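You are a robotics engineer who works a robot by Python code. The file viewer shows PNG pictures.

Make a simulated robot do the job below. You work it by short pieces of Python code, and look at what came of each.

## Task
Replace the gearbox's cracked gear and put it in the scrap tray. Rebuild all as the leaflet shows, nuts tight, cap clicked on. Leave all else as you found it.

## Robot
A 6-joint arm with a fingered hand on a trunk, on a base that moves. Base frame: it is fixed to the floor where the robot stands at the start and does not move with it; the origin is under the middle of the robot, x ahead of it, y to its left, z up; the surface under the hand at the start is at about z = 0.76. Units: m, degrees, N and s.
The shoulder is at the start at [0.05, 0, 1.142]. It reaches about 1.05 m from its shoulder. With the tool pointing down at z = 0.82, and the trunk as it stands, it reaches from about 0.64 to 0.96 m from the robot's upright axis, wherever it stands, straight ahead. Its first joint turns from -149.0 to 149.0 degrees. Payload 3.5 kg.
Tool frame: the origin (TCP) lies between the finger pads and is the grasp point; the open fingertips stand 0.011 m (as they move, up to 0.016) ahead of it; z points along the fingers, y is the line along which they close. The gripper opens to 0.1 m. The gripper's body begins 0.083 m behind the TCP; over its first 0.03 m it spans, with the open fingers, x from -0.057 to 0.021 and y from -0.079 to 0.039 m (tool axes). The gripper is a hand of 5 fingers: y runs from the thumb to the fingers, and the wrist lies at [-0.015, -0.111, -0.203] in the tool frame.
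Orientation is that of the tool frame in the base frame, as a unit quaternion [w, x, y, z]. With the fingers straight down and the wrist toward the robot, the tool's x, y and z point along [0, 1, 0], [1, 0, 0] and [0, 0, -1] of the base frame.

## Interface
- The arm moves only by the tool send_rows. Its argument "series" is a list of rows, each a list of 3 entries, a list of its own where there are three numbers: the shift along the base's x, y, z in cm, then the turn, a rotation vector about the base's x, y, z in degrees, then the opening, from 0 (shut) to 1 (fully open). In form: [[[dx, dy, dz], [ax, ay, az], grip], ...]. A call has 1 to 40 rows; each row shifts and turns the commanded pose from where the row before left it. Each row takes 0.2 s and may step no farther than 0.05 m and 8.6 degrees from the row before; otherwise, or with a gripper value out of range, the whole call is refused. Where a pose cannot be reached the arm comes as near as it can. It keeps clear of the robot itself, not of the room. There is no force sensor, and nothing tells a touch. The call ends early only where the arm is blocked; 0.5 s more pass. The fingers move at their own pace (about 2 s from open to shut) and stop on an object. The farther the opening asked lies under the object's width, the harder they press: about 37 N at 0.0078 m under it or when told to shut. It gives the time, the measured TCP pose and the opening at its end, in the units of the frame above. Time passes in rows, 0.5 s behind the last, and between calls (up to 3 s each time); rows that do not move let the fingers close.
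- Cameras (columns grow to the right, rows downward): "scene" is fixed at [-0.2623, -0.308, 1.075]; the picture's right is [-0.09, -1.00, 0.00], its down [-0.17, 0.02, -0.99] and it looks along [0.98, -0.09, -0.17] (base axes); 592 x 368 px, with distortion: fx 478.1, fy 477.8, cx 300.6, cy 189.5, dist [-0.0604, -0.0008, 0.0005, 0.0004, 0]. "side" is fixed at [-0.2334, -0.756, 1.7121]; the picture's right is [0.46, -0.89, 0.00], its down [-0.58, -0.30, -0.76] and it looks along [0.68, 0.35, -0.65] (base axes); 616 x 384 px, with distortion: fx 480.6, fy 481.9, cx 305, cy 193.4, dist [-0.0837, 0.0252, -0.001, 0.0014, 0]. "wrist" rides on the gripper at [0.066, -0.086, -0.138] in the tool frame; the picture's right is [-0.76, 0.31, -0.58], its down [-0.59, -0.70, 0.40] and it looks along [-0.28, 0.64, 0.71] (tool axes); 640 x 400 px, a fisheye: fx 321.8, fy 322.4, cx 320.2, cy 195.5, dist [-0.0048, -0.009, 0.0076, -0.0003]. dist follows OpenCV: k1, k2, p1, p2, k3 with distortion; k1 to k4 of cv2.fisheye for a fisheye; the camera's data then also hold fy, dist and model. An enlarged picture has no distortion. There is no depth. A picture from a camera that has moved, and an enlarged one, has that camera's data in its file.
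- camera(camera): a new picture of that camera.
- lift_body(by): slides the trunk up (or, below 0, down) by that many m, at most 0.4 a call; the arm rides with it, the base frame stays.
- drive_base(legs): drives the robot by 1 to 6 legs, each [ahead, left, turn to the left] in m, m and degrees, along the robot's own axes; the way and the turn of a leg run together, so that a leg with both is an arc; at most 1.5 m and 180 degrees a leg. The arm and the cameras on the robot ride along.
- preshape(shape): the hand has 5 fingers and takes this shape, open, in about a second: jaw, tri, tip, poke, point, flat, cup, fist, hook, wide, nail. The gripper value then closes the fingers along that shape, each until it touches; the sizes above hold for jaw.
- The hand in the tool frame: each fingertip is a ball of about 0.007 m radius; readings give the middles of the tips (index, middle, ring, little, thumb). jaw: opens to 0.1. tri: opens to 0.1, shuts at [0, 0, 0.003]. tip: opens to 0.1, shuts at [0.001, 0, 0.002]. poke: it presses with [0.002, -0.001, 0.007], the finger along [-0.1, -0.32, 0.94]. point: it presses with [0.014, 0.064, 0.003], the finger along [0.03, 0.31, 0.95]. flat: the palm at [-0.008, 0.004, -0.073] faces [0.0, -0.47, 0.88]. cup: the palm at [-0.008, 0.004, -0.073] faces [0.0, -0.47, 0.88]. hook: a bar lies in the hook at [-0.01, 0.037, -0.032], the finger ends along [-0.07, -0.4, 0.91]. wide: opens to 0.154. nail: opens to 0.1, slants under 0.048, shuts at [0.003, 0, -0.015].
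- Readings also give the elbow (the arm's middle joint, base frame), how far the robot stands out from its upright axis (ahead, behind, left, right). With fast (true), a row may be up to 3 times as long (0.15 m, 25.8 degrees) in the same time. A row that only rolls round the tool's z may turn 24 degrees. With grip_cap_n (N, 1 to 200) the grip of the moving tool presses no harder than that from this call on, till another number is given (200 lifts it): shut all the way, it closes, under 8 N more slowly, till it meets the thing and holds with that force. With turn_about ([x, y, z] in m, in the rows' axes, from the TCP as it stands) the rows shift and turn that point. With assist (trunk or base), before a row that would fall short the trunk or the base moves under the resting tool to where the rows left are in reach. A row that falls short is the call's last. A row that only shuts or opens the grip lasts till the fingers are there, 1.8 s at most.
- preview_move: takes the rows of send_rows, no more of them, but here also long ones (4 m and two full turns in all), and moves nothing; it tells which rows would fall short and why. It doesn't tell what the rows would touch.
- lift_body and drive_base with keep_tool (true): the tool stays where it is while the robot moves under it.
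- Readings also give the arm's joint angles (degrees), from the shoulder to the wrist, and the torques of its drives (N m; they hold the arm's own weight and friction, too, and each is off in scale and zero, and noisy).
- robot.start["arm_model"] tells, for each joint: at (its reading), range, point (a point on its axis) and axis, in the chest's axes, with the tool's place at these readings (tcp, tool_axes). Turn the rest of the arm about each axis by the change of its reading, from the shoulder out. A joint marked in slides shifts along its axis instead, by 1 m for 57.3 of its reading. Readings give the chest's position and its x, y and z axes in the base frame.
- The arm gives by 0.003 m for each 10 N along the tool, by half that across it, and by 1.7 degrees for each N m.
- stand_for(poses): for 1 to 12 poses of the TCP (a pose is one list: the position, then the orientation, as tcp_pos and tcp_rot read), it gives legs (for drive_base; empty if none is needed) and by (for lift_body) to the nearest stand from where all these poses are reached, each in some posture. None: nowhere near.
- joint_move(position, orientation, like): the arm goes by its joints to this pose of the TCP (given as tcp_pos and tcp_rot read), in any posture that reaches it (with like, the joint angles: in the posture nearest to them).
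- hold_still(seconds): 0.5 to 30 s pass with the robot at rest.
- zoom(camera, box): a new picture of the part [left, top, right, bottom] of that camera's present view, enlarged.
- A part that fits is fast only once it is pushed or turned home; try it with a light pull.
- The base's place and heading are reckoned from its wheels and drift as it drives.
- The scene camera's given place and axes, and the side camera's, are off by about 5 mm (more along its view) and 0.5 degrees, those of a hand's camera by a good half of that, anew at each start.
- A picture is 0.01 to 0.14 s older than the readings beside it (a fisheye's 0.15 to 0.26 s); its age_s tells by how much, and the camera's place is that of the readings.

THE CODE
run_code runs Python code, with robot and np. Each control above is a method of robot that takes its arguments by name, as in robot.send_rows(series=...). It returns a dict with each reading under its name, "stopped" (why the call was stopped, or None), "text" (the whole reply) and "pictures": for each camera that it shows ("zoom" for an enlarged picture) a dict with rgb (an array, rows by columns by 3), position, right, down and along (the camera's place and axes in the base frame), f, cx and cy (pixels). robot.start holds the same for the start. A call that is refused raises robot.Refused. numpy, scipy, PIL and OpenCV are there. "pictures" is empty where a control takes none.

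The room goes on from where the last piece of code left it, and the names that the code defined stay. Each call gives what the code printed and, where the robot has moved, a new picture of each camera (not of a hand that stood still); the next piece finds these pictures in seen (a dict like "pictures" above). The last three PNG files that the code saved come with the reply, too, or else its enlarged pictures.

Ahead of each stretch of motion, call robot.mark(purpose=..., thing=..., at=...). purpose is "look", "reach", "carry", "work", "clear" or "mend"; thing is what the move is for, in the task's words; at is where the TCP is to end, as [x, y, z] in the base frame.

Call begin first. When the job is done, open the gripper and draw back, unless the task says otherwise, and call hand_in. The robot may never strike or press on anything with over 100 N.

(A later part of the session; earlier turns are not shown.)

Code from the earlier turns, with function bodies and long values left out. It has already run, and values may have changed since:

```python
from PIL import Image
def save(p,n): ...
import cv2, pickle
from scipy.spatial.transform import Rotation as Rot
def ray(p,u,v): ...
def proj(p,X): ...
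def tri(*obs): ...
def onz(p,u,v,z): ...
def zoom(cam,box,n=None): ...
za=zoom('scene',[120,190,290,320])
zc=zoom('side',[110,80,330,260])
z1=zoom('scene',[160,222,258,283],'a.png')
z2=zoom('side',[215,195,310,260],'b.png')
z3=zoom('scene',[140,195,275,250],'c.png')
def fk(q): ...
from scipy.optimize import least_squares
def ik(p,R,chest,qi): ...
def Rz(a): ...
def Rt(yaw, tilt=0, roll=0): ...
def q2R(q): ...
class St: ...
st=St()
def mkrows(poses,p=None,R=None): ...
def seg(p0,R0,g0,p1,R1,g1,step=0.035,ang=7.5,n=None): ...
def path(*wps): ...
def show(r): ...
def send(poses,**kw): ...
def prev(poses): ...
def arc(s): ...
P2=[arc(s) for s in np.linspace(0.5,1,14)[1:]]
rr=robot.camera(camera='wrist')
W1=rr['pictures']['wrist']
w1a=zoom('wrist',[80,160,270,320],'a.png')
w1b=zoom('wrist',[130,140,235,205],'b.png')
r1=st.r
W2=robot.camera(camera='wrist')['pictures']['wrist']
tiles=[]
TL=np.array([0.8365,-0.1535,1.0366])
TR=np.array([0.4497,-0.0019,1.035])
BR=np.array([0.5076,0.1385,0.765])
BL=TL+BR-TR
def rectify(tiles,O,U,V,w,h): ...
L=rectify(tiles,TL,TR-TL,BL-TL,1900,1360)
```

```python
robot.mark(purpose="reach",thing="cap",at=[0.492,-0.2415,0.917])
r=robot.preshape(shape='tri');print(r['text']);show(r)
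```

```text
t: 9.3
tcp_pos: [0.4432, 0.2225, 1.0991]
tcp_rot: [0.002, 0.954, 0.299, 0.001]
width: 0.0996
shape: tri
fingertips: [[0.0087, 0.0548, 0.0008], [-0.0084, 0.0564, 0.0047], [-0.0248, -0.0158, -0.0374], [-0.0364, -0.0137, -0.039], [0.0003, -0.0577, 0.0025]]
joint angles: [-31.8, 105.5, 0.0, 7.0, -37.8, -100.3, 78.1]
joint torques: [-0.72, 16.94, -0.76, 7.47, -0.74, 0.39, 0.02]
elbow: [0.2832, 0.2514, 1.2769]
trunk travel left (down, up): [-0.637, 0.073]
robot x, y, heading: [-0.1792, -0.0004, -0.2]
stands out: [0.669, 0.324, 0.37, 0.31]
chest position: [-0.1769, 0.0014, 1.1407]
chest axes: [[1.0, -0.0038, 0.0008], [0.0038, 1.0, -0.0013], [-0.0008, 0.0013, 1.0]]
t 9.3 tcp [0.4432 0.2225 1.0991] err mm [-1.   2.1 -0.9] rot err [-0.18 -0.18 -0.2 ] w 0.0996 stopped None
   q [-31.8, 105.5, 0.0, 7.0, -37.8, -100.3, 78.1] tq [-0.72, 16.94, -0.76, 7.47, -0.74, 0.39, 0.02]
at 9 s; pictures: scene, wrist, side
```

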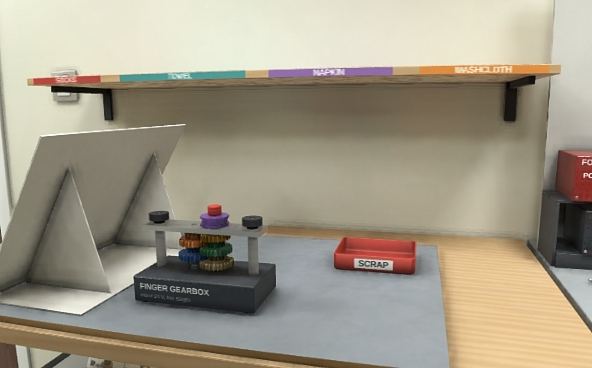

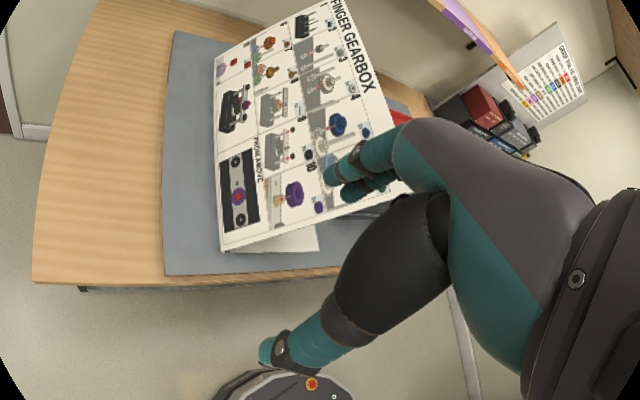

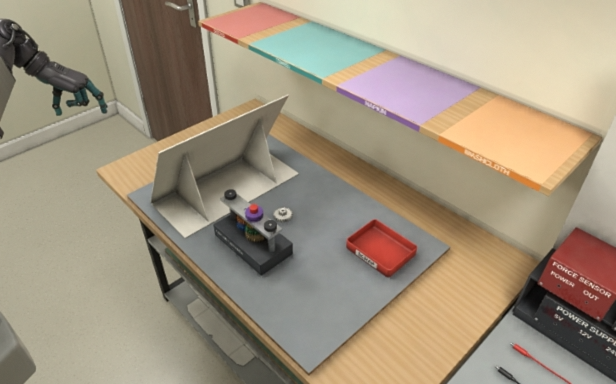

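```python
def wrist(): return robot.camera(camera='wrist')['pictures']['wrist']
r=send(path(dict(p=[0.47,0.07,1.10],R=Rt(-52),g=0.7)))
print(r['fingertips'])
W3=wrist()
c=proj(W3,[TR,TR+(TL-TR)*0.3,TR+(BR-TR)*0.45,TR+(BR-TR)*0.45+(TL-TR)*0.3]);print(c)
lo=c.min(0)-10;hi=c.max(0)+10
t=zoom('wrist',[int(max(0,lo[0])),int(max(0,lo[1])),int(hi[0]),int(hi[1])])
Image.fromarray(rectify([t],TL+(TR-TL)*0.6,(TR-TL)*0.4,(BL-TL)*0.5,760,680)).save('a.png')
r3=r
```

```text
t 10.8 tcp [0.4712 0.07   1.1015] err mm [1.2 0.  1.5] rot err [0.07 0.15 0.07] w 0.074 stopped None
   q [-15.9, 106.7, 0.0, 4.8, -33.6, -90.8, 62.3] tq [-1.26, 15.79, -0.65, 7.64, -0.77, 0.61, 0.1]
[[0.0085, 0.0429, 0.0027], [-0.0086, 0.0432, 0.0043], [-0.0237, -0.0165, -0.0412], [-0.0346, -0.0158, -0.0489], [-0.0001, -0.0437, 0.0033]]
[[342.4896 274.4594]
 [324.4843 146.9739]
 [217.0471 294.377 ]
 [215.9554 186.1198]]
at 11 s; pictures: scene, wrist, side, a.png
```

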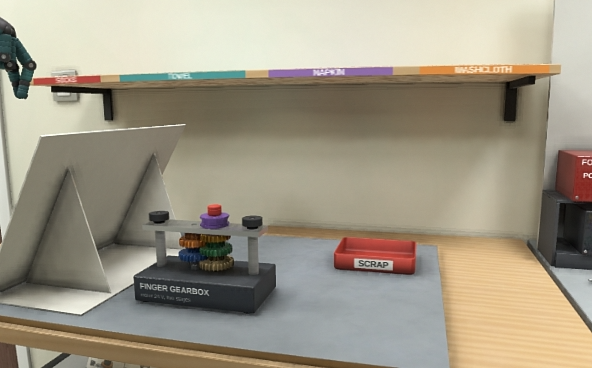

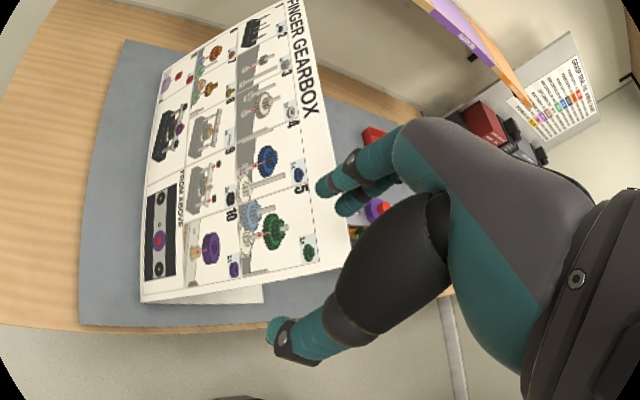

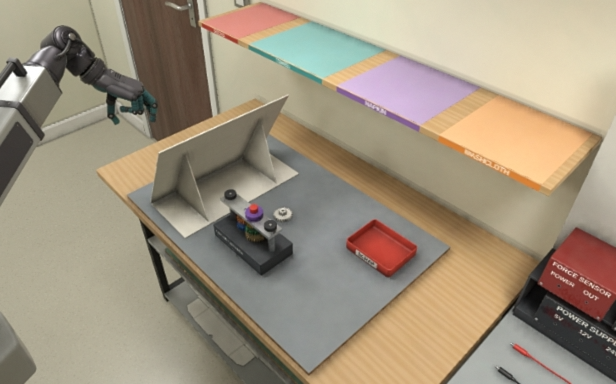

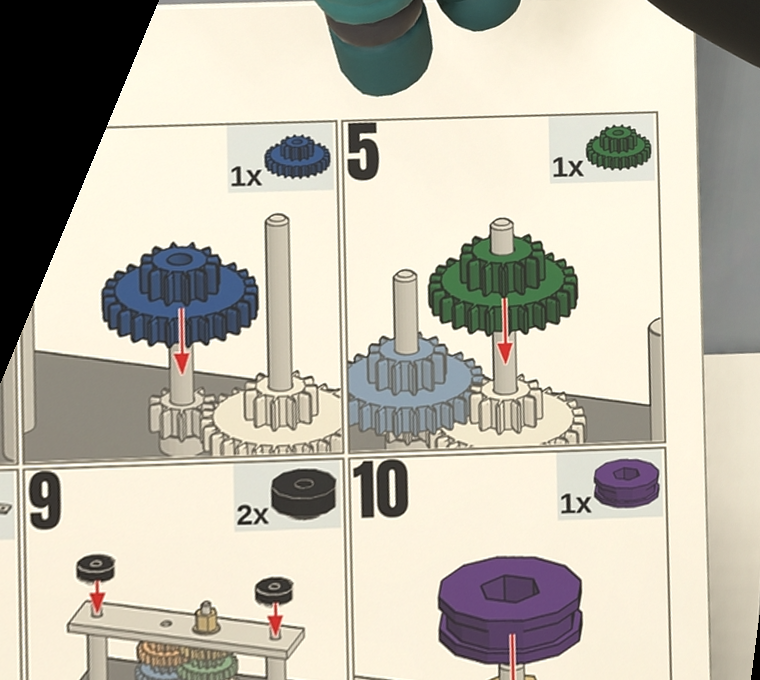

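```python
r=send(path(dict(p=[0.478,-0.10,1.10],R=Rt(-36),g=0.55),dict(p=[0.485,-0.20,1.06],R=Rt(-25),g=0.45),dict(p=[0.49,-0.24,0.975],R=Rt(-20),g=0.4,step=0.02)))
print(r['fingertips']); r4=r
W4=wrist()
w4a=zoom('wrist',[90,90,340,340],'a.png')
s4=zoom('scene',[150,100,290,230],'b.png')
d4=zoom('side',[200,140,310,250],'c.png')
```

```text
t 14.3 tcp [ 0.49   -0.2396  0.9762] err mm [0.  0.4 1.2] rot err [-0.25 -0.04 -0.11] w 0.0417 stopped None
   q [22.8, 93.8, 0.0, 4.2, 1.8, -56.8, -3.4] tq [-1.07, 17.25, -0.58, 1.8, -0.01, 0.97, 0.1]
[[0.0089, 0.0265, 0.0048], [-0.0089, 0.0269, 0.004], [-0.0232, -0.0166, -0.0403], [-0.033, -0.0162, -0.0491], [0.001, -0.0273, 0.0023]]
at 14 s; pictures: scene, wrist, side, a.png, b.png, c.png
```

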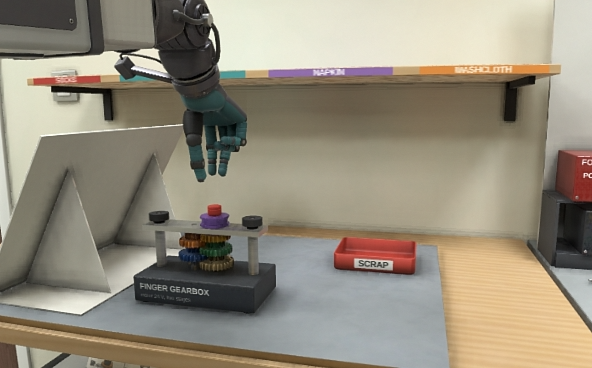

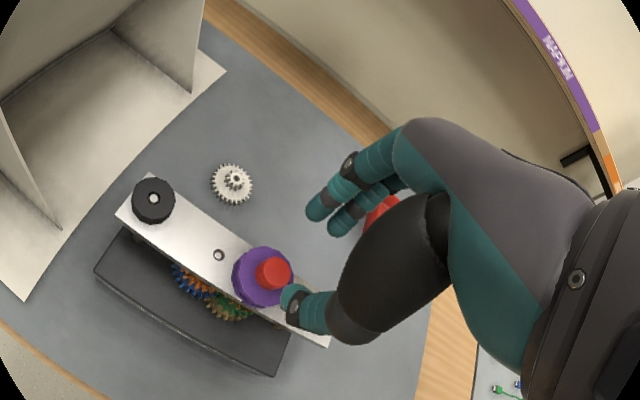

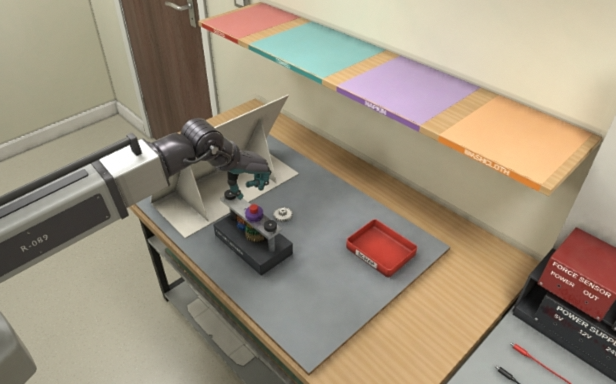

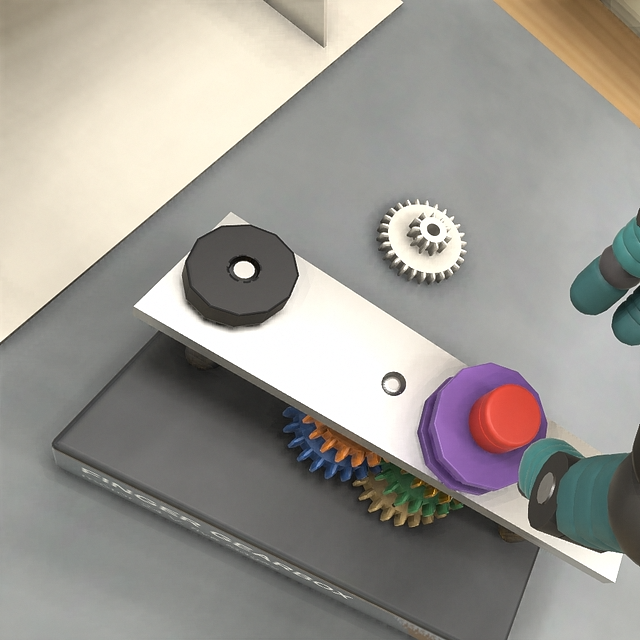

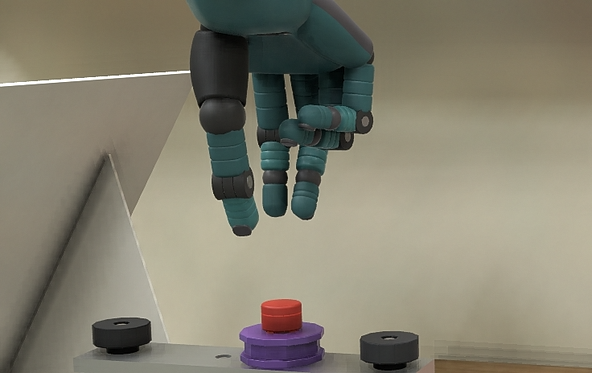

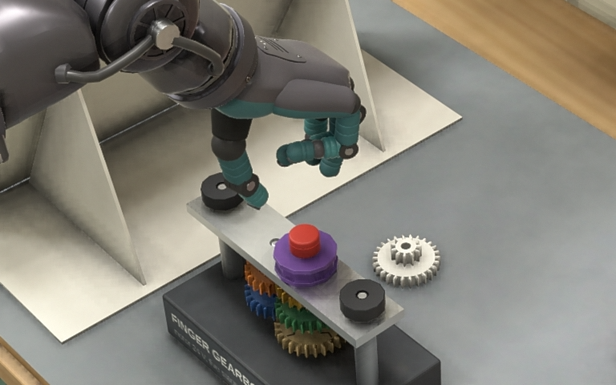

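```python
def ov(p,pts=None,circles=None,name='a.png',scale=1,col=(255,0,255),lines=None):
    im=p['rgb'].copy()
    if scale!=1: im=cv2.resize(im,None,fx=scale,fy=scale,interpolation=cv2.INTER_CUBIC)
    def P(X): return (proj(p,X)+0.5)*scale-0.5
    if pts is not None:
        for u,v in P(pts):
            if abs(u)<1e4 and abs(v)<1e4: cv2.drawMarker(im,(int(round(u)),int(round(v))),col,cv2.MARKER_CROSS,9,1)
    for c in (circles or []):
        a=np.linspace(0,2*np.pi,48);X=np.array(c[0])+c[1]*np.stack([np.cos(a),np.sin(a),0*a],1)
        for u,v in P(X):
            if abs(u)<1e4 and abs(v)<1e4: cv2.circle(im,(int(round(u*16)),int(round(v*16))),10,c[2] if len(c)>2 else (0,255,255),-1,cv2.LINE_AA,4)
    for l in (lines or []):
        cv2.polylines(im,[np.round(P(l)*16).astype(np.int32)],False,(0,255,0),1,cv2.LINE_AA,4)
    if name: Image.fromarray(im).save(name)
    return im
w4b=zoom('wrist',[270,170,380,330],'a.png')
s4b=zoom('scene',[165,130,263,191],'b.png')
d4b=zoom('side',[205,160,307,224],'c.png')
print(w4b['f'],s4b['f'],d4b['f'])
```

```text
1208.9 2863.4 2885.4
at 14 s; pictures: a.png, b.png, c.png
```

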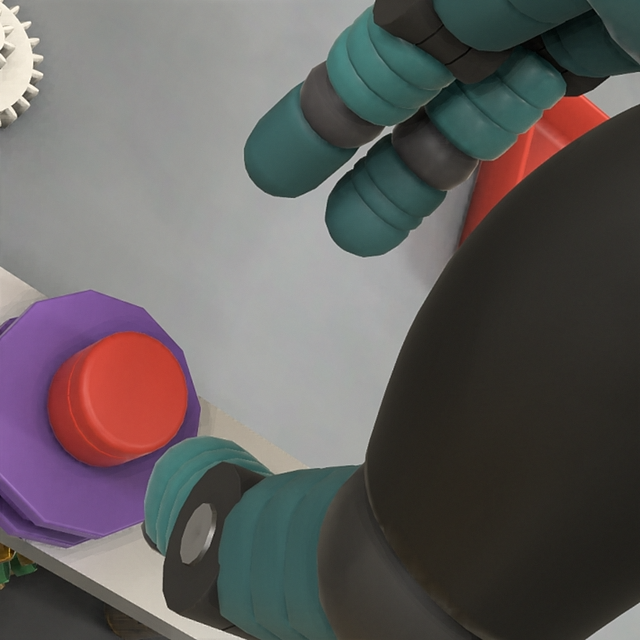

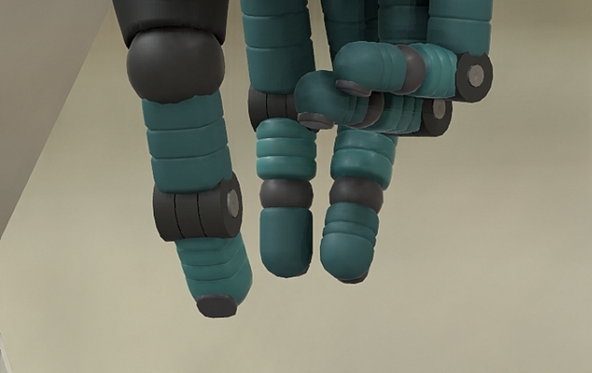

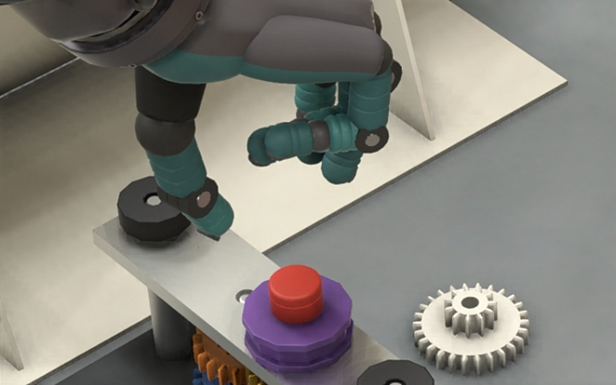

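```python
def pose(r): return np.array(r['tcp_pos']),q2R(np.array(r['tcp_rot'])/np.linalg.norm(r['tcp_rot']))
for nm,W,rr in (('W1',W1,r1),('W3',W3,r3),('W4',W4,r4),('W0',robot.start['pictures']['wrist'],robot.start)):
    p,R=pose(rr);print(nm,R.T@(W['position']-p),R.T@W['right'],R.T@W['down'],R.T@W['along'])
def camR(p):
    M=np.stack([p['right'],p['down'],p['along']],1);U,_,V=np.linalg.svd(M);return U@V
def kind(p):
    if np.linalg.norm(p['position']-np.array([-0.2623,-0.308,1.075]))<1e-3: return 'scene'
    if np.linalg.norm(p['position']-np.array([-0.2334,-0.756,1.7121]))<1e-3: return 'side'
    return 'wrist'
CAL={k:np.zeros(6) for k in ('scene','side','wrist')}
def cal(p,C=None,extra=None):
    if p.get('calibrated'): return p
    c=(C or CAL)[kind(p)];M=camR(p)
    q=dict(p);q['position']=p['position']+M@c[:3];M2=M@Rot.from_rotvec(c[3:]).as_matrix()
    if extra is not None:
        q['position']=q['position']+extra[:3];M2=Rot.from_rotvec(extra[3:]).as_matrix()@M2
    q['right'],q['down'],q['along']=M2.T;q['calibrated']=True
    return q
OBS=[]
def add(p,grp,**kw):
    for k,v in kw.items(): OBS.append((p,grp,k,np.array(v[:2],float),v[2] if len(v)>2 else 1.5))
add(w1a,'W1',studL=(209,163),studR=(571,330),shA=(357,247),spare=(415,109),pFL=(121,200),pBL=(193,117),pFR=(575,394),pBR=(604,313),cap=(456,261,2),bFL=(69,326,3))
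add(w1b,'W1',spare=(356,312),shA=(235,598,2))
add(w4a,'W4',studL=(244,270),shA=(392,384),spare=(433,229),pFL=(134,305),pBL=(232,212),pFR=(615,582),cap=(510,413,2),bFL=(51,444,3),lfar=(402,3),foot=(326,47))
add(w4b,'W4',cap=(133,391,3),i4=(281,160,3),m4=(362,221,3))
add(s4b,None,i4=(286,251,2),m4=(346,256,2))
add(d4b,None,m4=(339,166,3),studL=(153,201),cap=(295,281,2),spare=(470,302),pFL=(93,229),lfar=(567,82),foot=(434,140,2))
add(z3,None,pFL=(10,197),pFR=(524,228),pBR=(562,198),cap=(327,112,2))
add(z2,None,studR=(355,174),cap=(257,70,2),spare=(429,90),pFR=(346,250),pBR=(426,198),pFL=(57,16),bFL=(18,174,3))
add(za,None,bFL=(94,246,3))
S=robot.start['pictures']
add(S['scene'],None,ltn=(41,136,1),ltf=(186,125,1),lbn=(80,314,1),matFR=(437,245,1))
add(S['side'],None,matFR=(450,247,1))
add(zc,None,ltn=(181,156),ltf=(456,36),lbn=(238,335),lfar=(477,200))
add(W4,'W4',lbn=(24,301,1),lfar=(227,71,1))
add(W1,'W1',lbn=(39,277,1),lfar=(172,83,1),foot=(145,105,1))
p4,R4=pose(r4);ft=np.array(r4['fingertips'])
KNOWN={'i4':(p4+R4@ft[0],0.001),'m4':(p4+R4@ft[1],0.001)}
def BA(extra_res=None,verbose=True):
    names=sorted({o[2] for o in OBS});grps=sorted({o[1] for o in OBS if o[1]})
    X0=[]
    for n in names:
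        ob=[(cal(o[0]),*o[3]) for o in OBS if o[2]==n]
        X0.append(KNOWN[n][0] if n in KNOWN else tri(*ob)[0])
    x0=np.r_[CAL['scene'],CAL['side'],CAL['wrist'],np.zeros(6*len(grps)),np.ravel(X0)]
    ng=18+6*len(grps)
    def unpack(x):
        return dict(scene=x[:6],side=x[6:12],wrist=x[12:18]),{g:x[18+6*i:24+6*i] for i,g in enumerate(grps)},{n:x[ng+3*i:ng+3*i+3] for i,n in enumerate(names)}
    def f(x):
        C,G,X=unpack(x);res=[];cache={}
        for p,g,n,uv,s in OBS:
            if id(p) not in cache: cache[id(p)]=cal(p,C,G.get(g))
            res+=list((proj(cache[id(p)],X[n])[0]-uv)/s)
        for k in('scene','side'): res+=list(C[k][:3]/np.array([.006,.006,.009]))+list(C[k][3:]/np.radians(0.5))
        res+=list(C['wrist'][:3]/.003)+list(C['wrist'][3:]/np.radians(0.3))
        for g in grps: res+=list(G[g][:3]/.0004)+list(G[g][3:]/np.radians(0.1))
        for n,(v,s) in KNOWN.items(): res+=list((X[n]-v)/s)
        if extra_res: res+=list(extra_res(X))
        return np.array(res)
    s=least_squares(f,x0,x_scale=1e-3,loss='soft_l1');C,G,X=unpack(s.x)
    cov=np.linalg.inv(s.jac.T@s.jac);sd=np.sqrt(np.diag(cov))
    if verbose:
        for k in C: print(k,(C[k][:3]*1000).round(1),np.degrees(C[k][3:]).round(2))
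        for k in G: print(k,(G[k][:3]*1000).round(1),np.degrees(G[k][3:]).round(2))
        for i,n in enumerate(names): print(n,X[n],(sd[ng+3*i:ng+3*i+3]*1000).round(1))
        rs=f(s.x);print('big',[(OBS[i][2],kind(OBS[i][0]),rs[2*i:2*i+2].round(1)) for i in range(len(OBS)) if np.abs(rs[2*i:2*i+2]).max()>1.5],'cost',s.cost)
    return C,G,X
def level(X):
    z=np.array([X[k][2] for k in('pFL','pBL','pFR','pBR')]);return list((z-z.mean())/0.0002)+[(X['studL'][2]-X['studR'][2])/0.0002,(X['ltn'][2]-X['ltf'][2])/0.001,(X['lbn'][2]-X['lfar'][2])/0.0005]
C,G,X=BA(level);print(KNOWN)
```

```text
W1 [ 0.068  -0.0844 -0.1369] [-0.7571  0.3069 -0.5767] [-0.5884 -0.7041  0.3977] [-0.2841  0.6403  0.7135]
W3 [ 0.0665 -0.084  -0.1363] [-0.7562  0.3073 -0.5778] [-0.5892 -0.7041  0.3964] [-0.2851  0.6401  0.7134]
W4 [ 0.0652 -0.0872 -0.1378] [-0.7568  0.3065 -0.5774] [-0.5889 -0.7029  0.3989] [-0.2836  0.6419  0.7124]
W0 [ 0.0659 -0.0855 -0.1377] [-0.7579  0.3057 -0.5762] [-0.5877 -0.7032  0.4   ] [-0.283   0.6418  0.7127]
scene [ 0.9  1.2 18.7] [-0.01  0.04  0.2 ]
side [ 3.9 -0.7  2.1] [ 0.03 -0.09 -0.02]
wrist [-0.6 -0.1 -0.8] [-0.28 -0.3  -0.12]
W1 [-0.5  0.2 -0. ] [ 0.09  0.09 -0.03]
W4 [ 0.6 -0.2  0. ] [-0.05 -0.05  0.03]
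bFL [ 0.4806 -0.1166  0.8148] [1.5 1.4 2.2]
cap [ 0.4931 -0.2447  0.9211] [1.  0.9 1.2]
foot [ 0.7526 -0.1557  0.7743] [3.7 1.8 3.4]
i4 [ 0.5178 -0.2408  0.972 ] [0.8 0.8 0.9]
lbn [ 0.4355 -0.0477  0.7738] [1.6 1.9 2.3]
lfar [ 0.8269 -0.1933  0.7737] [3.5 1.8 2.3]
ltf [ 0.8389 -0.1569  1.0351] [5.2 2.7 1.8]
ltn [ 0.4512 -0.0087  1.0351] [3.4 2.7 1.7]
m4 [ 0.5121 -0.2571  0.9717] [0.8 0.8 0.9]
matFR [ 0.7294 -0.7016  0.7745] [6.8 3.8 4.2]
pBL [ 0.5523 -0.1429  0.8892] [1.3 1.2 1.2]
pBR [ 0.487  -0.3279  0.8892] [1.3 1.  1.2]
pFL [ 0.5113 -0.128   0.8892] [1.1 1.2 1.2]
pFR [ 0.4459 -0.3138  0.8892] [1.2 1.  1.2]
shA [ 0.5053 -0.211   0.8875] [1.9 1.3 4.7]
spare [ 0.6348 -0.2431  0.7934] [1.9 1.2 2.1]
studL [ 0.5253 -0.1524  0.9048] [1.2 1.1 1.5]
studR [ 0.4723 -0.3037  0.9048] [1.3 1.1 1.5]
big [] cost 15.734778013041058
{'i4': (array([ 0.5179, -0.2404,  0.9714]), 0.001), 'm4': (array([ 0.5122, -0.2572,  0.9723]), 0.001)}
at 14 s; pictures: none, as the robot has not moved
```

```python
W0=robot.start['pictures']['wrist'];pS,RS=pose(robot.start)
M0=RS.T@camR(W0);T0=RS.T@(W0['position']-pS)
def tool(W):
    R=camR(W)@M0.T;return W['position']-R@T0,R
for W,c in ((W1,arc(.5)[0]),(W2,arc(1)[0]),(W3,[0.47,0.07,1.1]),(W4,st.p)): print(tool(W)[0],(tool(W)[0]-c)*1000)
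p4,R4=tool(W4);print(Rot.from_matrix(R4@st.R.T).as_rotvec(degrees=True))
KNOWN={'i4':(p4+R4@ft[0],0.0007),'m4':(p4+R4@ft[1],0.0007)}
C,G,X=BA(level);CAL.update(C)
vv=X['studL']-X['studR'];print(np.linalg.norm(vv),np.degrees(np.arctan2(-vv[0],vv[1])))
print(np.linalg.norm(X['pFL']-X['pFR']),np.linalg.norm(X['pFL']-X['pBL']))
vv[2]=0;V=vv/np.linalg.norm(vv);U=np.array([V[1],-V[0],0]);O=(X['studL']+X['studR'])/2
for k in X: d=X[k]-O;print(k,np.array([d@U,d@V,X[k][2]]).round(4))
```

```text
[ 0.4229 -0.2656  1.1038] [-1.0454  1.5412  3.8222]
[0.4423 0.2232 1.0994] [-1.8992  2.8154 -0.616 ]
[0.4721 0.0692 1.1001] [ 2.0566 -0.766   0.0565]
[ 0.4881 -0.2398  0.9764] [-1.9139  0.1692  1.4249]
[-0.3325  0.0065 -0.0643]
scene [ 0.9  1.2 17.7] [-0.01  0.06  0.19]
side [ 3.3 -0.5  2.1] [-0.   -0.11  0.  ]
wrist [-0.5  1.1 -1.4] [-0.34 -0.28 -0.13]
W1 [-0.5  0.2 -0. ] [ 0.08  0.09 -0.03]
W4 [ 0.4 -0.1  0. ] [-0.05 -0.05  0.03]
bFL [ 0.4788 -0.1169  0.8152] [1.4 1.4 2.1]
cap [ 0.4913 -0.2448  0.9213] [0.9 0.7 1.1]
foot [ 0.7501 -0.1561  0.7748] [3.6 1.7 3.3]
i4 [ 0.516  -0.2409  0.9722] [0.6 0.6 0.8]
lbn [ 0.4338 -0.0481  0.7743] [1.5 1.9 2.2]
lfar [ 0.8243 -0.1937  0.7742] [3.5 1.8 2.2]
ltf [ 0.8365 -0.1573  1.0352] [5.1 2.7 1.8]
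ltn [ 0.4496 -0.009   1.0352] [3.4 2.6 1.7]
m4 [ 0.5103 -0.2573  0.972 ] [0.6 0.6 0.8]
matFR [ 0.7269 -0.7012  0.775 ] [6.8 3.8 4.2]
pBL [ 0.5504 -0.1432  0.8895] [1.1 1.1 1.1]
pBR [ 0.4852 -0.3279  0.8895] [1.2 0.9 1.1]
pFL [ 0.5095 -0.1283  0.8895] [1.  1.1 1.1]
pFR [ 0.4441 -0.3139  0.8896] [1.1 0.9 1.1]
shA [ 0.5034 -0.2112  0.8879] [1.8 1.2 4.6]
spare [ 0.6326 -0.2433  0.7939] [1.8 1.  2. ]
studL [ 0.5234 -0.1527  0.9051] [1.1 1.  1.4]
studR [ 0.4705 -0.3038  0.9051] [1.2 0.9 1.4]
big [] cost 15.666031553658552
0.1601640675552916 -19.302871436652097
0.19674436170307313 0.04349786310824797
bFL [-0.054   0.0991  0.8152]
cap [ 0.0002 -0.0175  0.9213]
foot [0.2151 0.1518 0.7748]
i4 [ 0.0221 -0.0057  0.9722]
lbn [-0.1192  0.1492  0.7743]
lfar [0.2975 0.1408 0.7742]
ltf [0.297  0.1792 1.0352]
ltn [-0.1171  0.1912  1.0352]
m4 [ 0.0222 -0.023   0.972 ]
matFR [ 0.3733 -0.3704  0.775 ]
pBL [0.0223 0.098  0.8895]
pBR [ 0.0218 -0.098   0.8895]
pFL [-0.0212  0.0985  0.8895]
pFR [-0.0216 -0.0983  0.8896]
shA [0.0005 0.0182 0.8879]
spare [0.133  0.0306 0.7939]
studL [0.     0.0801 0.9051]
studR [ 0.     -0.0801  0.9051]
at 14 s; pictures: none, as the robot has not moved
```

```python
def GB(u,v,z): 
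    p=O+u*U+v*V;return np.array([p[0],p[1],z])
YAW=np.degrees(np.arctan2(U[1],U[0]))
def hz(p,u,v,axis_xy):
    # height and lateral offset of a pixel at the depth of a vertical axis
    o,d=ray(cal(p),u,v);a=np.array(axis_xy[:2])-o[:2];n=a/np.linalg.norm(a);t=(a@n)/(d[:2]@n);Xx=o+t*d
    return round(Xx[2],4),round(float((Xx[:2]-axis_xy[:2])@np.array([-n[1],n[0]])),4)
def hfront(p,u,v,axis_xy,rad):
    o,d=ray(cal(p),u,v);a=np.array(axis_xy[:2])-o[:2];n=a/np.linalg.norm(a);t=(a@n-rad)/(d[:2]@n);return round((o+t*d)[2],4)
A=GB(0,0.018,0);B=GB(0,-0.018,0);SL=GB(0,.08,0);SR=GB(0,-.08,0)
print('cap edges',hz(z3,297,130,B),hz(z3,359,130,B),'top',hz(z3,327,112,B),'bottom front',hfront(z3,327,156,B,.011))
print('pulley',hz(z3,264,160,B),hz(z3,394,160,B),[hfront(z3,330,v,B,.023) for v in (170,176,201,212)])
print('nutR',hz(z3,447,175,SR),hz(z3,538,175,SR),hz(z3,492,165,SR),[hfront(z3,492,v,SR,.016) for v in (175,204)],hfront(z3,492,215,SR,.009),hz(z3,468,209,SR),hz(z3,519,209,SR))
print('nutL',hz(z3,39,160,SL),hz(z3,130,160,SL),hz(z3,85,143,SL))
print('plate thick',hz(z3,524,228,GB(-.022,-.098,0)),hz(z3,524,250,GB(-.022,-.098,0)))
print('tan',hz(z1,238,255,B),hz(z1,450,245,B),[hfront(z1,345,v,B,.027) for v in (256,296)])
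print('green',hz(z1,240,175,B),hz(z1,438,165,B),[hfront(z1,340,v,B,.025) for v in (171,212)])
print('yellow',hz(z1,245,90,B),hz(z1,427,90,B),[hfront(z1,335,v,B,.023) for v in (86,125)])
print('blue',hz(z1,111,200,A),[hfront(z1,210,v,A,.026) for v in (202,241)])
print('orange',hz(z1,117,120,A),[hfront(z1,205,v,A,.023) for v in (120,159)])
print('collar',hfront(z1,212,291,A,.006))
print('post',hz(z1,533,200,SR),hz(z1,590,200,SR),hfront(z1,562,319,SR,.007))
cs=[(GB(0,-.018,.9213),.011),(GB(0,-.018,.9045),.023),(GB(0,.08,.906),.016),(GB(0,-.08,.906),.016),(np.r_[X['spare'][:2],.7835],.027),(X['spare'],.011)]
ov(cal(w4a,extra=G['W4']),circles=cs,name='a.png',scale=1.5);ov(cal(z2),circles=cs,name='b.png',scale=1.5);ov(cal(z3),circles=cs,name='c.png',scale=1.5)
print(tool(wrist())[0],tool(wrist())[0])
```

```text
cap edges (np.float64(0.9157), 0.0112) (np.float64(0.9148), -0.0106) top (np.float64(0.9219), 0.0005) bottom front 0.9082
pulley (np.float64(0.9053), 0.0232) (np.float64(0.9032), -0.0227) [np.float64(0.9059), np.float64(0.9038), np.float64(0.8948), np.float64(0.8909)]
nutR (np.float64(0.9025), 0.0163) (np.float64(0.9017), -0.0155) (np.float64(0.9057), 0.0005) [np.float64(0.9059), np.float64(0.8956)] 0.8899 (np.float64(0.8901), 0.0093) (np.float64(0.8895), -0.0086)
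nutL (np.float64(0.9003), 0.0162) (np.float64(0.898), -0.0161) (np.float64(0.9056), -0.0004)
plate thick (np.float64(0.8896), -0.0004) (np.float64(0.8819), -0.0003)
tan (np.float64(0.8285), 0.0272) (np.float64(0.8277), -0.0281) [np.float64(0.8354), np.float64(0.8247)]
green (np.float64(0.8503), 0.0259) (np.float64(0.85), -0.0255) [np.float64(0.8573), np.float64(0.8465)]
yellow (np.float64(0.8731), 0.0237) (np.float64(0.8707), -0.0232) [np.float64(0.8792), np.float64(0.8689)]
blue (np.float64(0.8413), 0.0273) [np.float64(0.8468), np.float64(0.8364)]
orange (np.float64(0.863), 0.0247) [np.float64(0.8679), np.float64(0.8575)]
collar 0.8161
post (np.float64(0.8467), 0.0078) (np.float64(0.8462), -0.0069) 0.8167
[ 0.4881 -0.2398  0.9764] [ 0.4881 -0.2398  0.9764]
at 14 s; pictures: a.png, b.png, c.png
```

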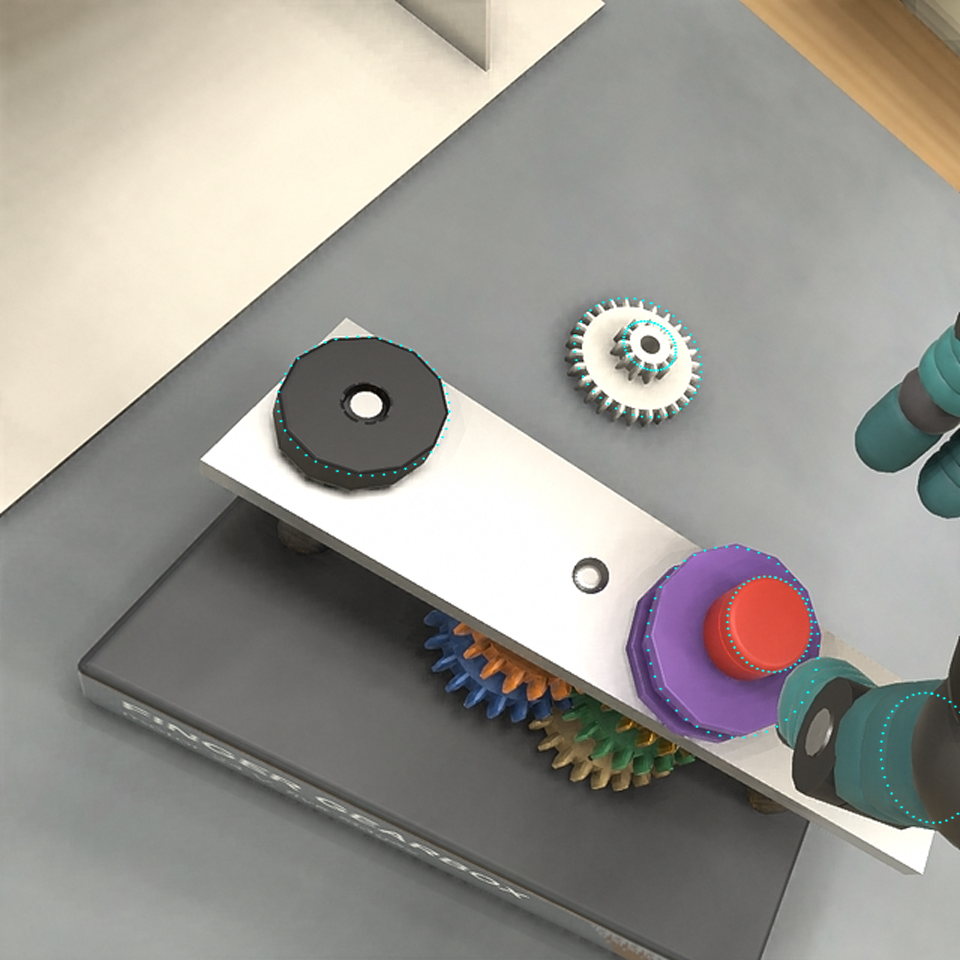

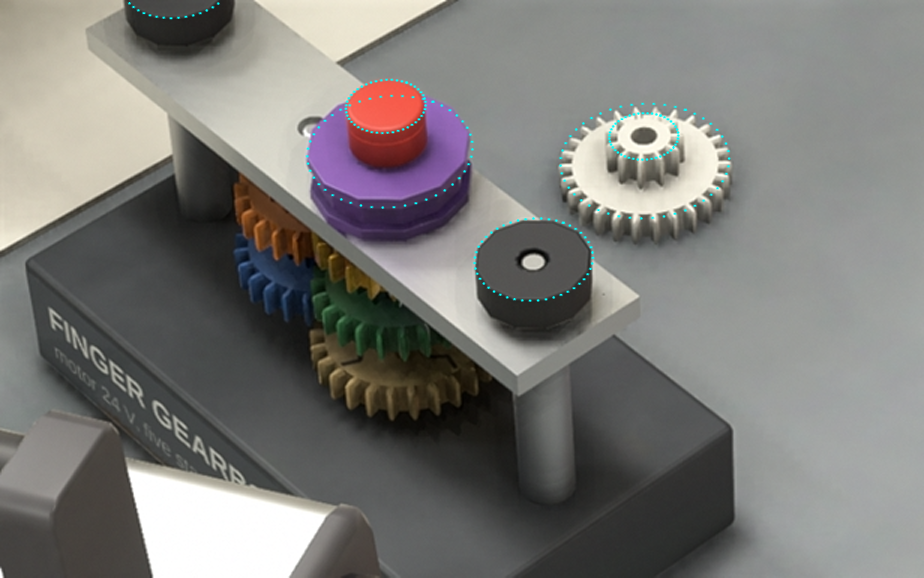

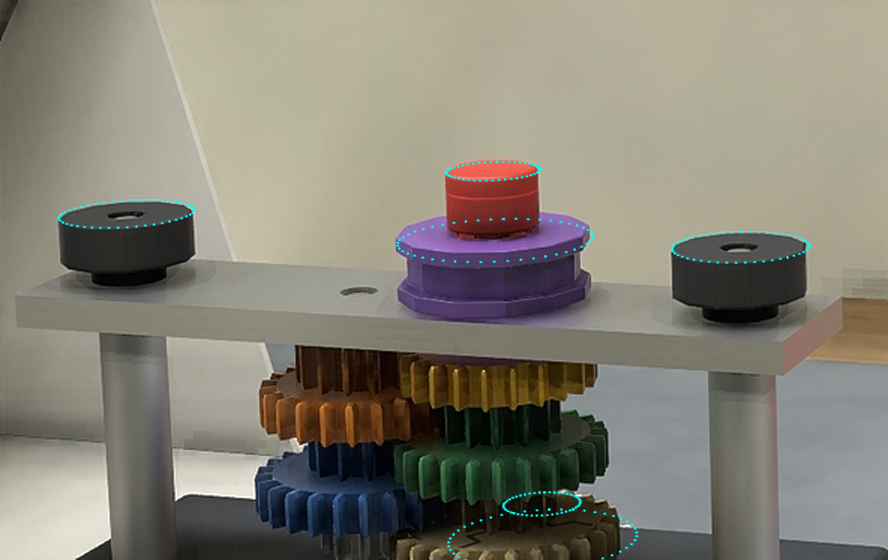

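```python
def toGB(p): d=np.array(p)-O;return np.array([d@U,d@V,p[2]])
def settled(pr=True):
    W=wrist();p,R=tool(W);st.W=W;st.mp,st.mR=p,R
    if pr: print('settled GB',toGB(p),'err(u,v,z) mm',((toGB(p)-toGB(st.p))*1000).round(1),'rot err',Rot.from_matrix(R@st.R.T).as_rotvec(degrees=True).round(2))
    return p,R
def tips(r=None):
    r=r or st.r;return st.mp+np.array(r['fingertips'])@st.mR.T
def zat(cam,Xc,half,n=None):
    # enlarged picture around a 3D point; half = half-width in m
    base=cal(wrist()) if cam=='wrist' else cal(S[cam])
    u,v=proj(base,Xc)[0];d=np.linalg.norm(Xc-base['position']);h=half*base['f']/d
    H,Wd=base['rgb'].shape[:2];hv=h if cam=='wrist' else h*H/Wd
    box=[max(0,int(u-h)),max(0,int(v-hv)),min(Wd,int(u+h)+1),min(H,int(v+hv)+1)]
    return cal(zoom(cam,box,n))
def look3(Xc,hw=0.05,pts=None,circles=None,lines=None,sc=1.5):
    st.zw=zat('wrist',Xc,hw);st.zs=zat('scene',Xc,max(hw,0.078));st.zd=zat('side',Xc,max(hw,0.125))
    ov(st.zw,pts,circles,'a.png',1.25,lines=lines);ov(st.zs,pts,circles,'b.png',sc,lines=lines);ov(st.zd,pts,circles,'c.png',sc,lines=lines)
RG0=Rt(YAW)
r=send(path(dict(p=GB(-0.001,-0.018,0.935),R=RG0,step=0.02),dict(p=GB(-0.001,-0.018,0.919),step=0.008)))
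print(r['fingertips'])
```

```text
t 15.7 tcp [ 0.4912 -0.2447  0.92  ] err mm [1.1 0.2 1. ] rot err [-0.25 -0.04 -0.33] w 0.0417 stopped None
   q [23.3, 88.0, 0.0, 4.4, 2.7, -51.1, -4.9] tq [-0.7, 17.38, -0.62, -0.91, 0.04, 0.97, 0.08]
[[0.0089, 0.0265, 0.0048], [-0.0089, 0.0269, 0.004], [-0.0232, -0.0166, -0.0403], [-0.033, -0.0162, -0.0491], [0.001, -0.0273, 0.0023]]
at 16 s; pictures: scene, wrist, side
```

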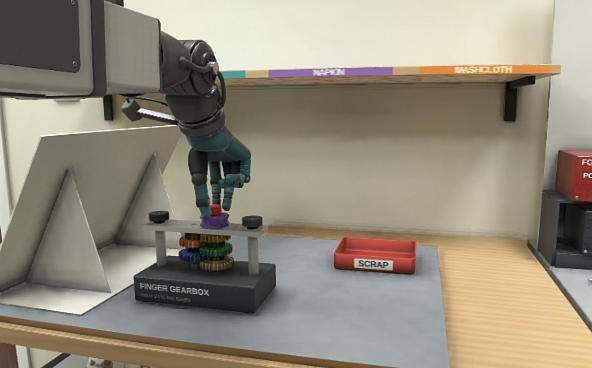

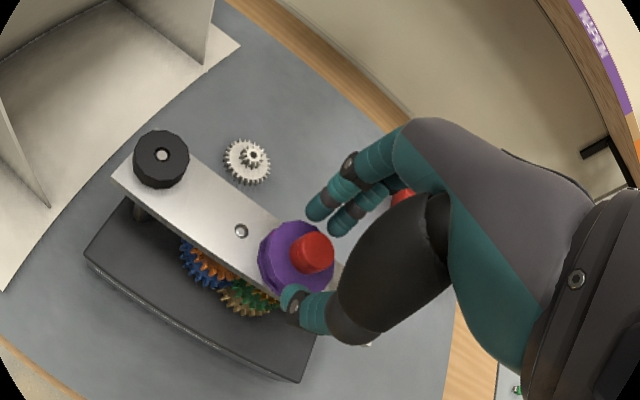

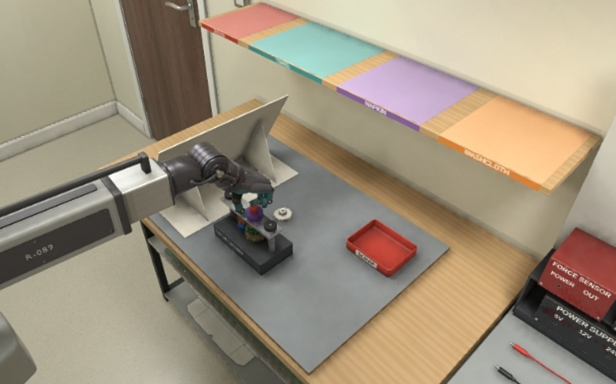

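```python
settled();print([toGB(t) for t in tips()[[0,1,4]]]);look3(GB(0,-.018,.915),pts=tips()[[0,1,4]],circles=[(GB(0,-.018,.9213),.011)])
```

```text
settled GB [-0.0002 -0.0179  0.9194] err(u,v,z) mm [0.8 0.1 0.4] rot err [-0.23  0.08 -0.24]
[array([ 0.0263, -0.0091,  0.9146]), array([ 0.0266, -0.0269,  0.9154]), array([-0.0275, -0.0168,  0.9171])]
at 16 s; pictures: a.png, b.png, c.png
```

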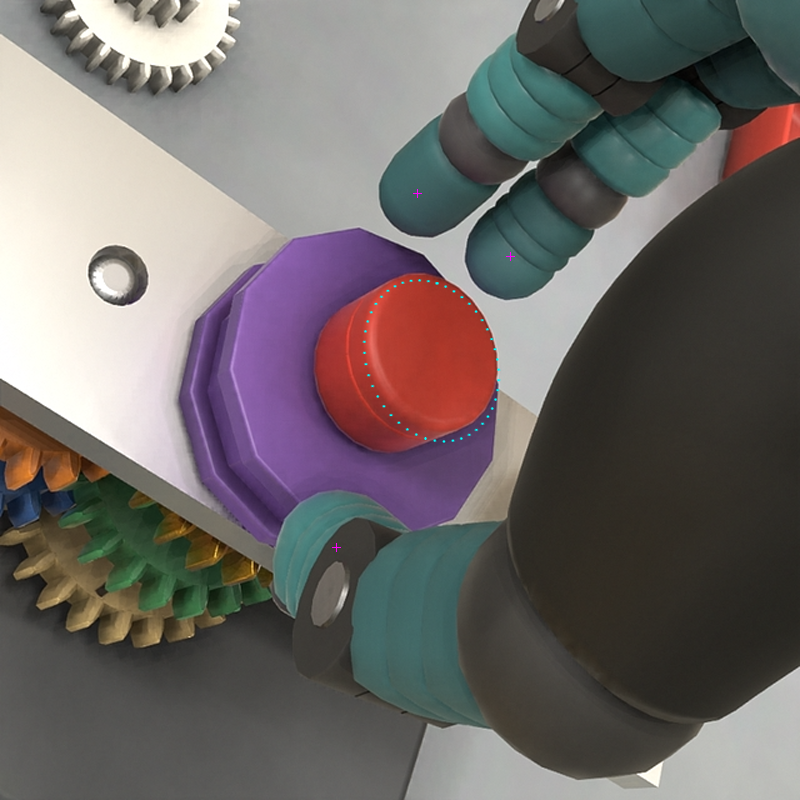

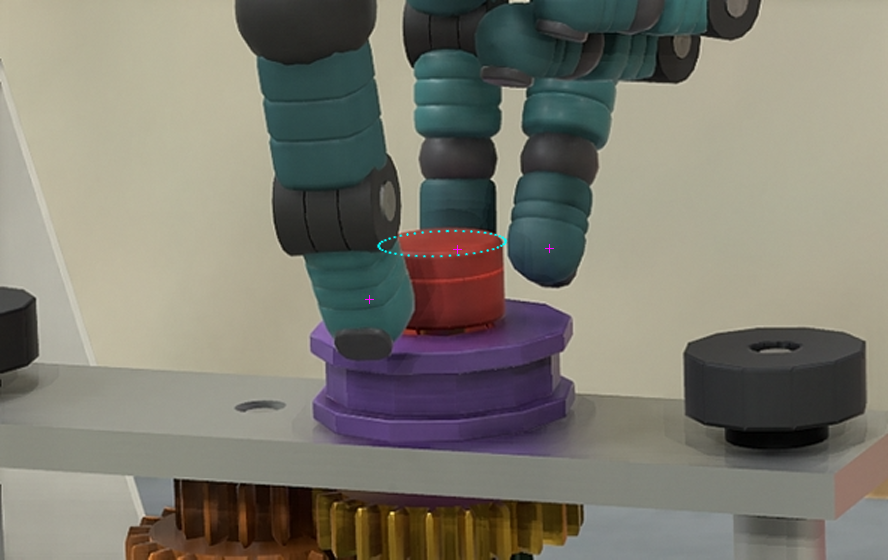

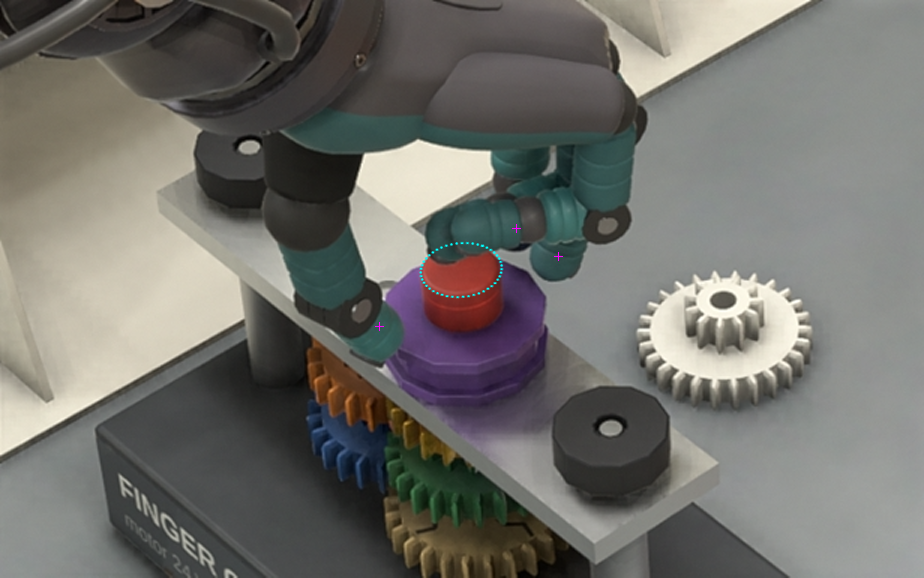

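```python
def grip(g,cap=None,n=1):
    kw={} if cap is None else dict(grip_cap_n=cap)
    r=send([(st.p,st.R,g)]*n,**kw);print('   tips',r['fingertips']);return r
r=grip(0.05,cap=30)
robot.mark(purpose="work",thing="cap",at=list(GB(-0.001,-0.018,0.94)))
r=send(path(dict(p=GB(-0.001,-0.018,0.931),step=0.003)));print(r['fingertips'])
```

```text
t 17.4 tcp [ 0.491  -0.2448  0.9187] err mm [ 0.9  0.1 -0.3] rot err [-0.23  0.12 -0.23] w 0.0132 stopped None
   q [23.3, 87.9, 0.0, 4.3, 2.7, -51.0, -4.9] tq [-0.83, 18.07, -0.54, 0.11, 0.21, 1.42, 0.07]
   tips [[0.0101, 0.0128, 0.0039], [-0.0116, 0.0113, 0.0029], [-0.0223, -0.0188, -0.0479], [-0.0307, -0.0182, -0.0571], [0.001, -0.0122, 0.0019]]
t 18.7 tcp [ 0.4906 -0.2454  0.933 ] err mm [ 0.5 -0.5  2. ] rot err [-0.23  0.12 -0.23] w 0.008 stopped None
   q [23.2, 89.3, 0.0, 4.3, 2.7, -52.4, -4.8] tq [-0.63, 16.34, -0.64, 0.1, 0.11, 1.04, 0.03]
[[0.0099, 0.0089, 0.0014], [-0.0091, 0.0084, 0.0034], [-0.0229, -0.0169, -0.0434], [-0.0327, -0.0158, -0.0508], [-0.0005, -0.0064, 0.0015]]
at 19 s; pictures: scene, wrist, side
```

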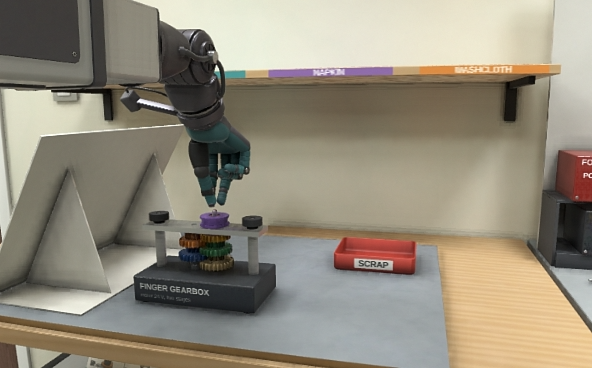

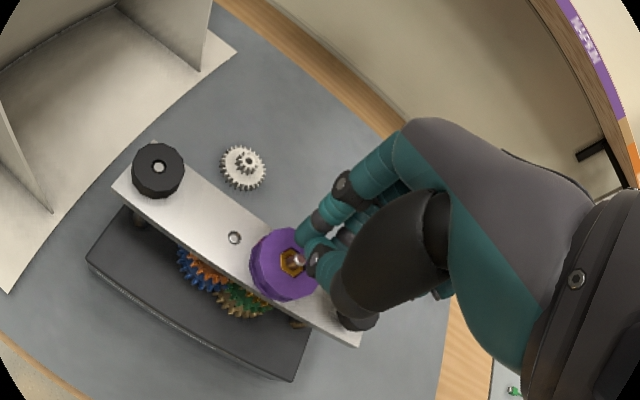

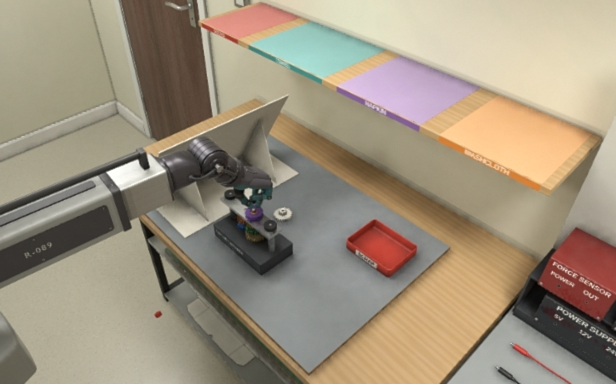

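```python
settled();print([toGB(t) for t in tips()[[0,1,4]]]);look3(GB(0,-.018,.915),pts=list(tips()[[0,1,4]])+[X['pFR'],X['pFL'],X['studR'],X['studL']],circles=[(GB(0,-.018,.9333),.011)])
```

```text
settled GB [-0.0007 -0.019   0.9333] err(u,v,z) mm [ 0.3 -1.   2.3] rot err [-0.29  0.06 -0.39]
[array([ 0.0083, -0.0092,  0.9319]), array([ 0.0077, -0.0282,  0.9299]), array([-0.0071, -0.0195,  0.9318])]
at 20 s; pictures: a.png, b.png, c.png
```

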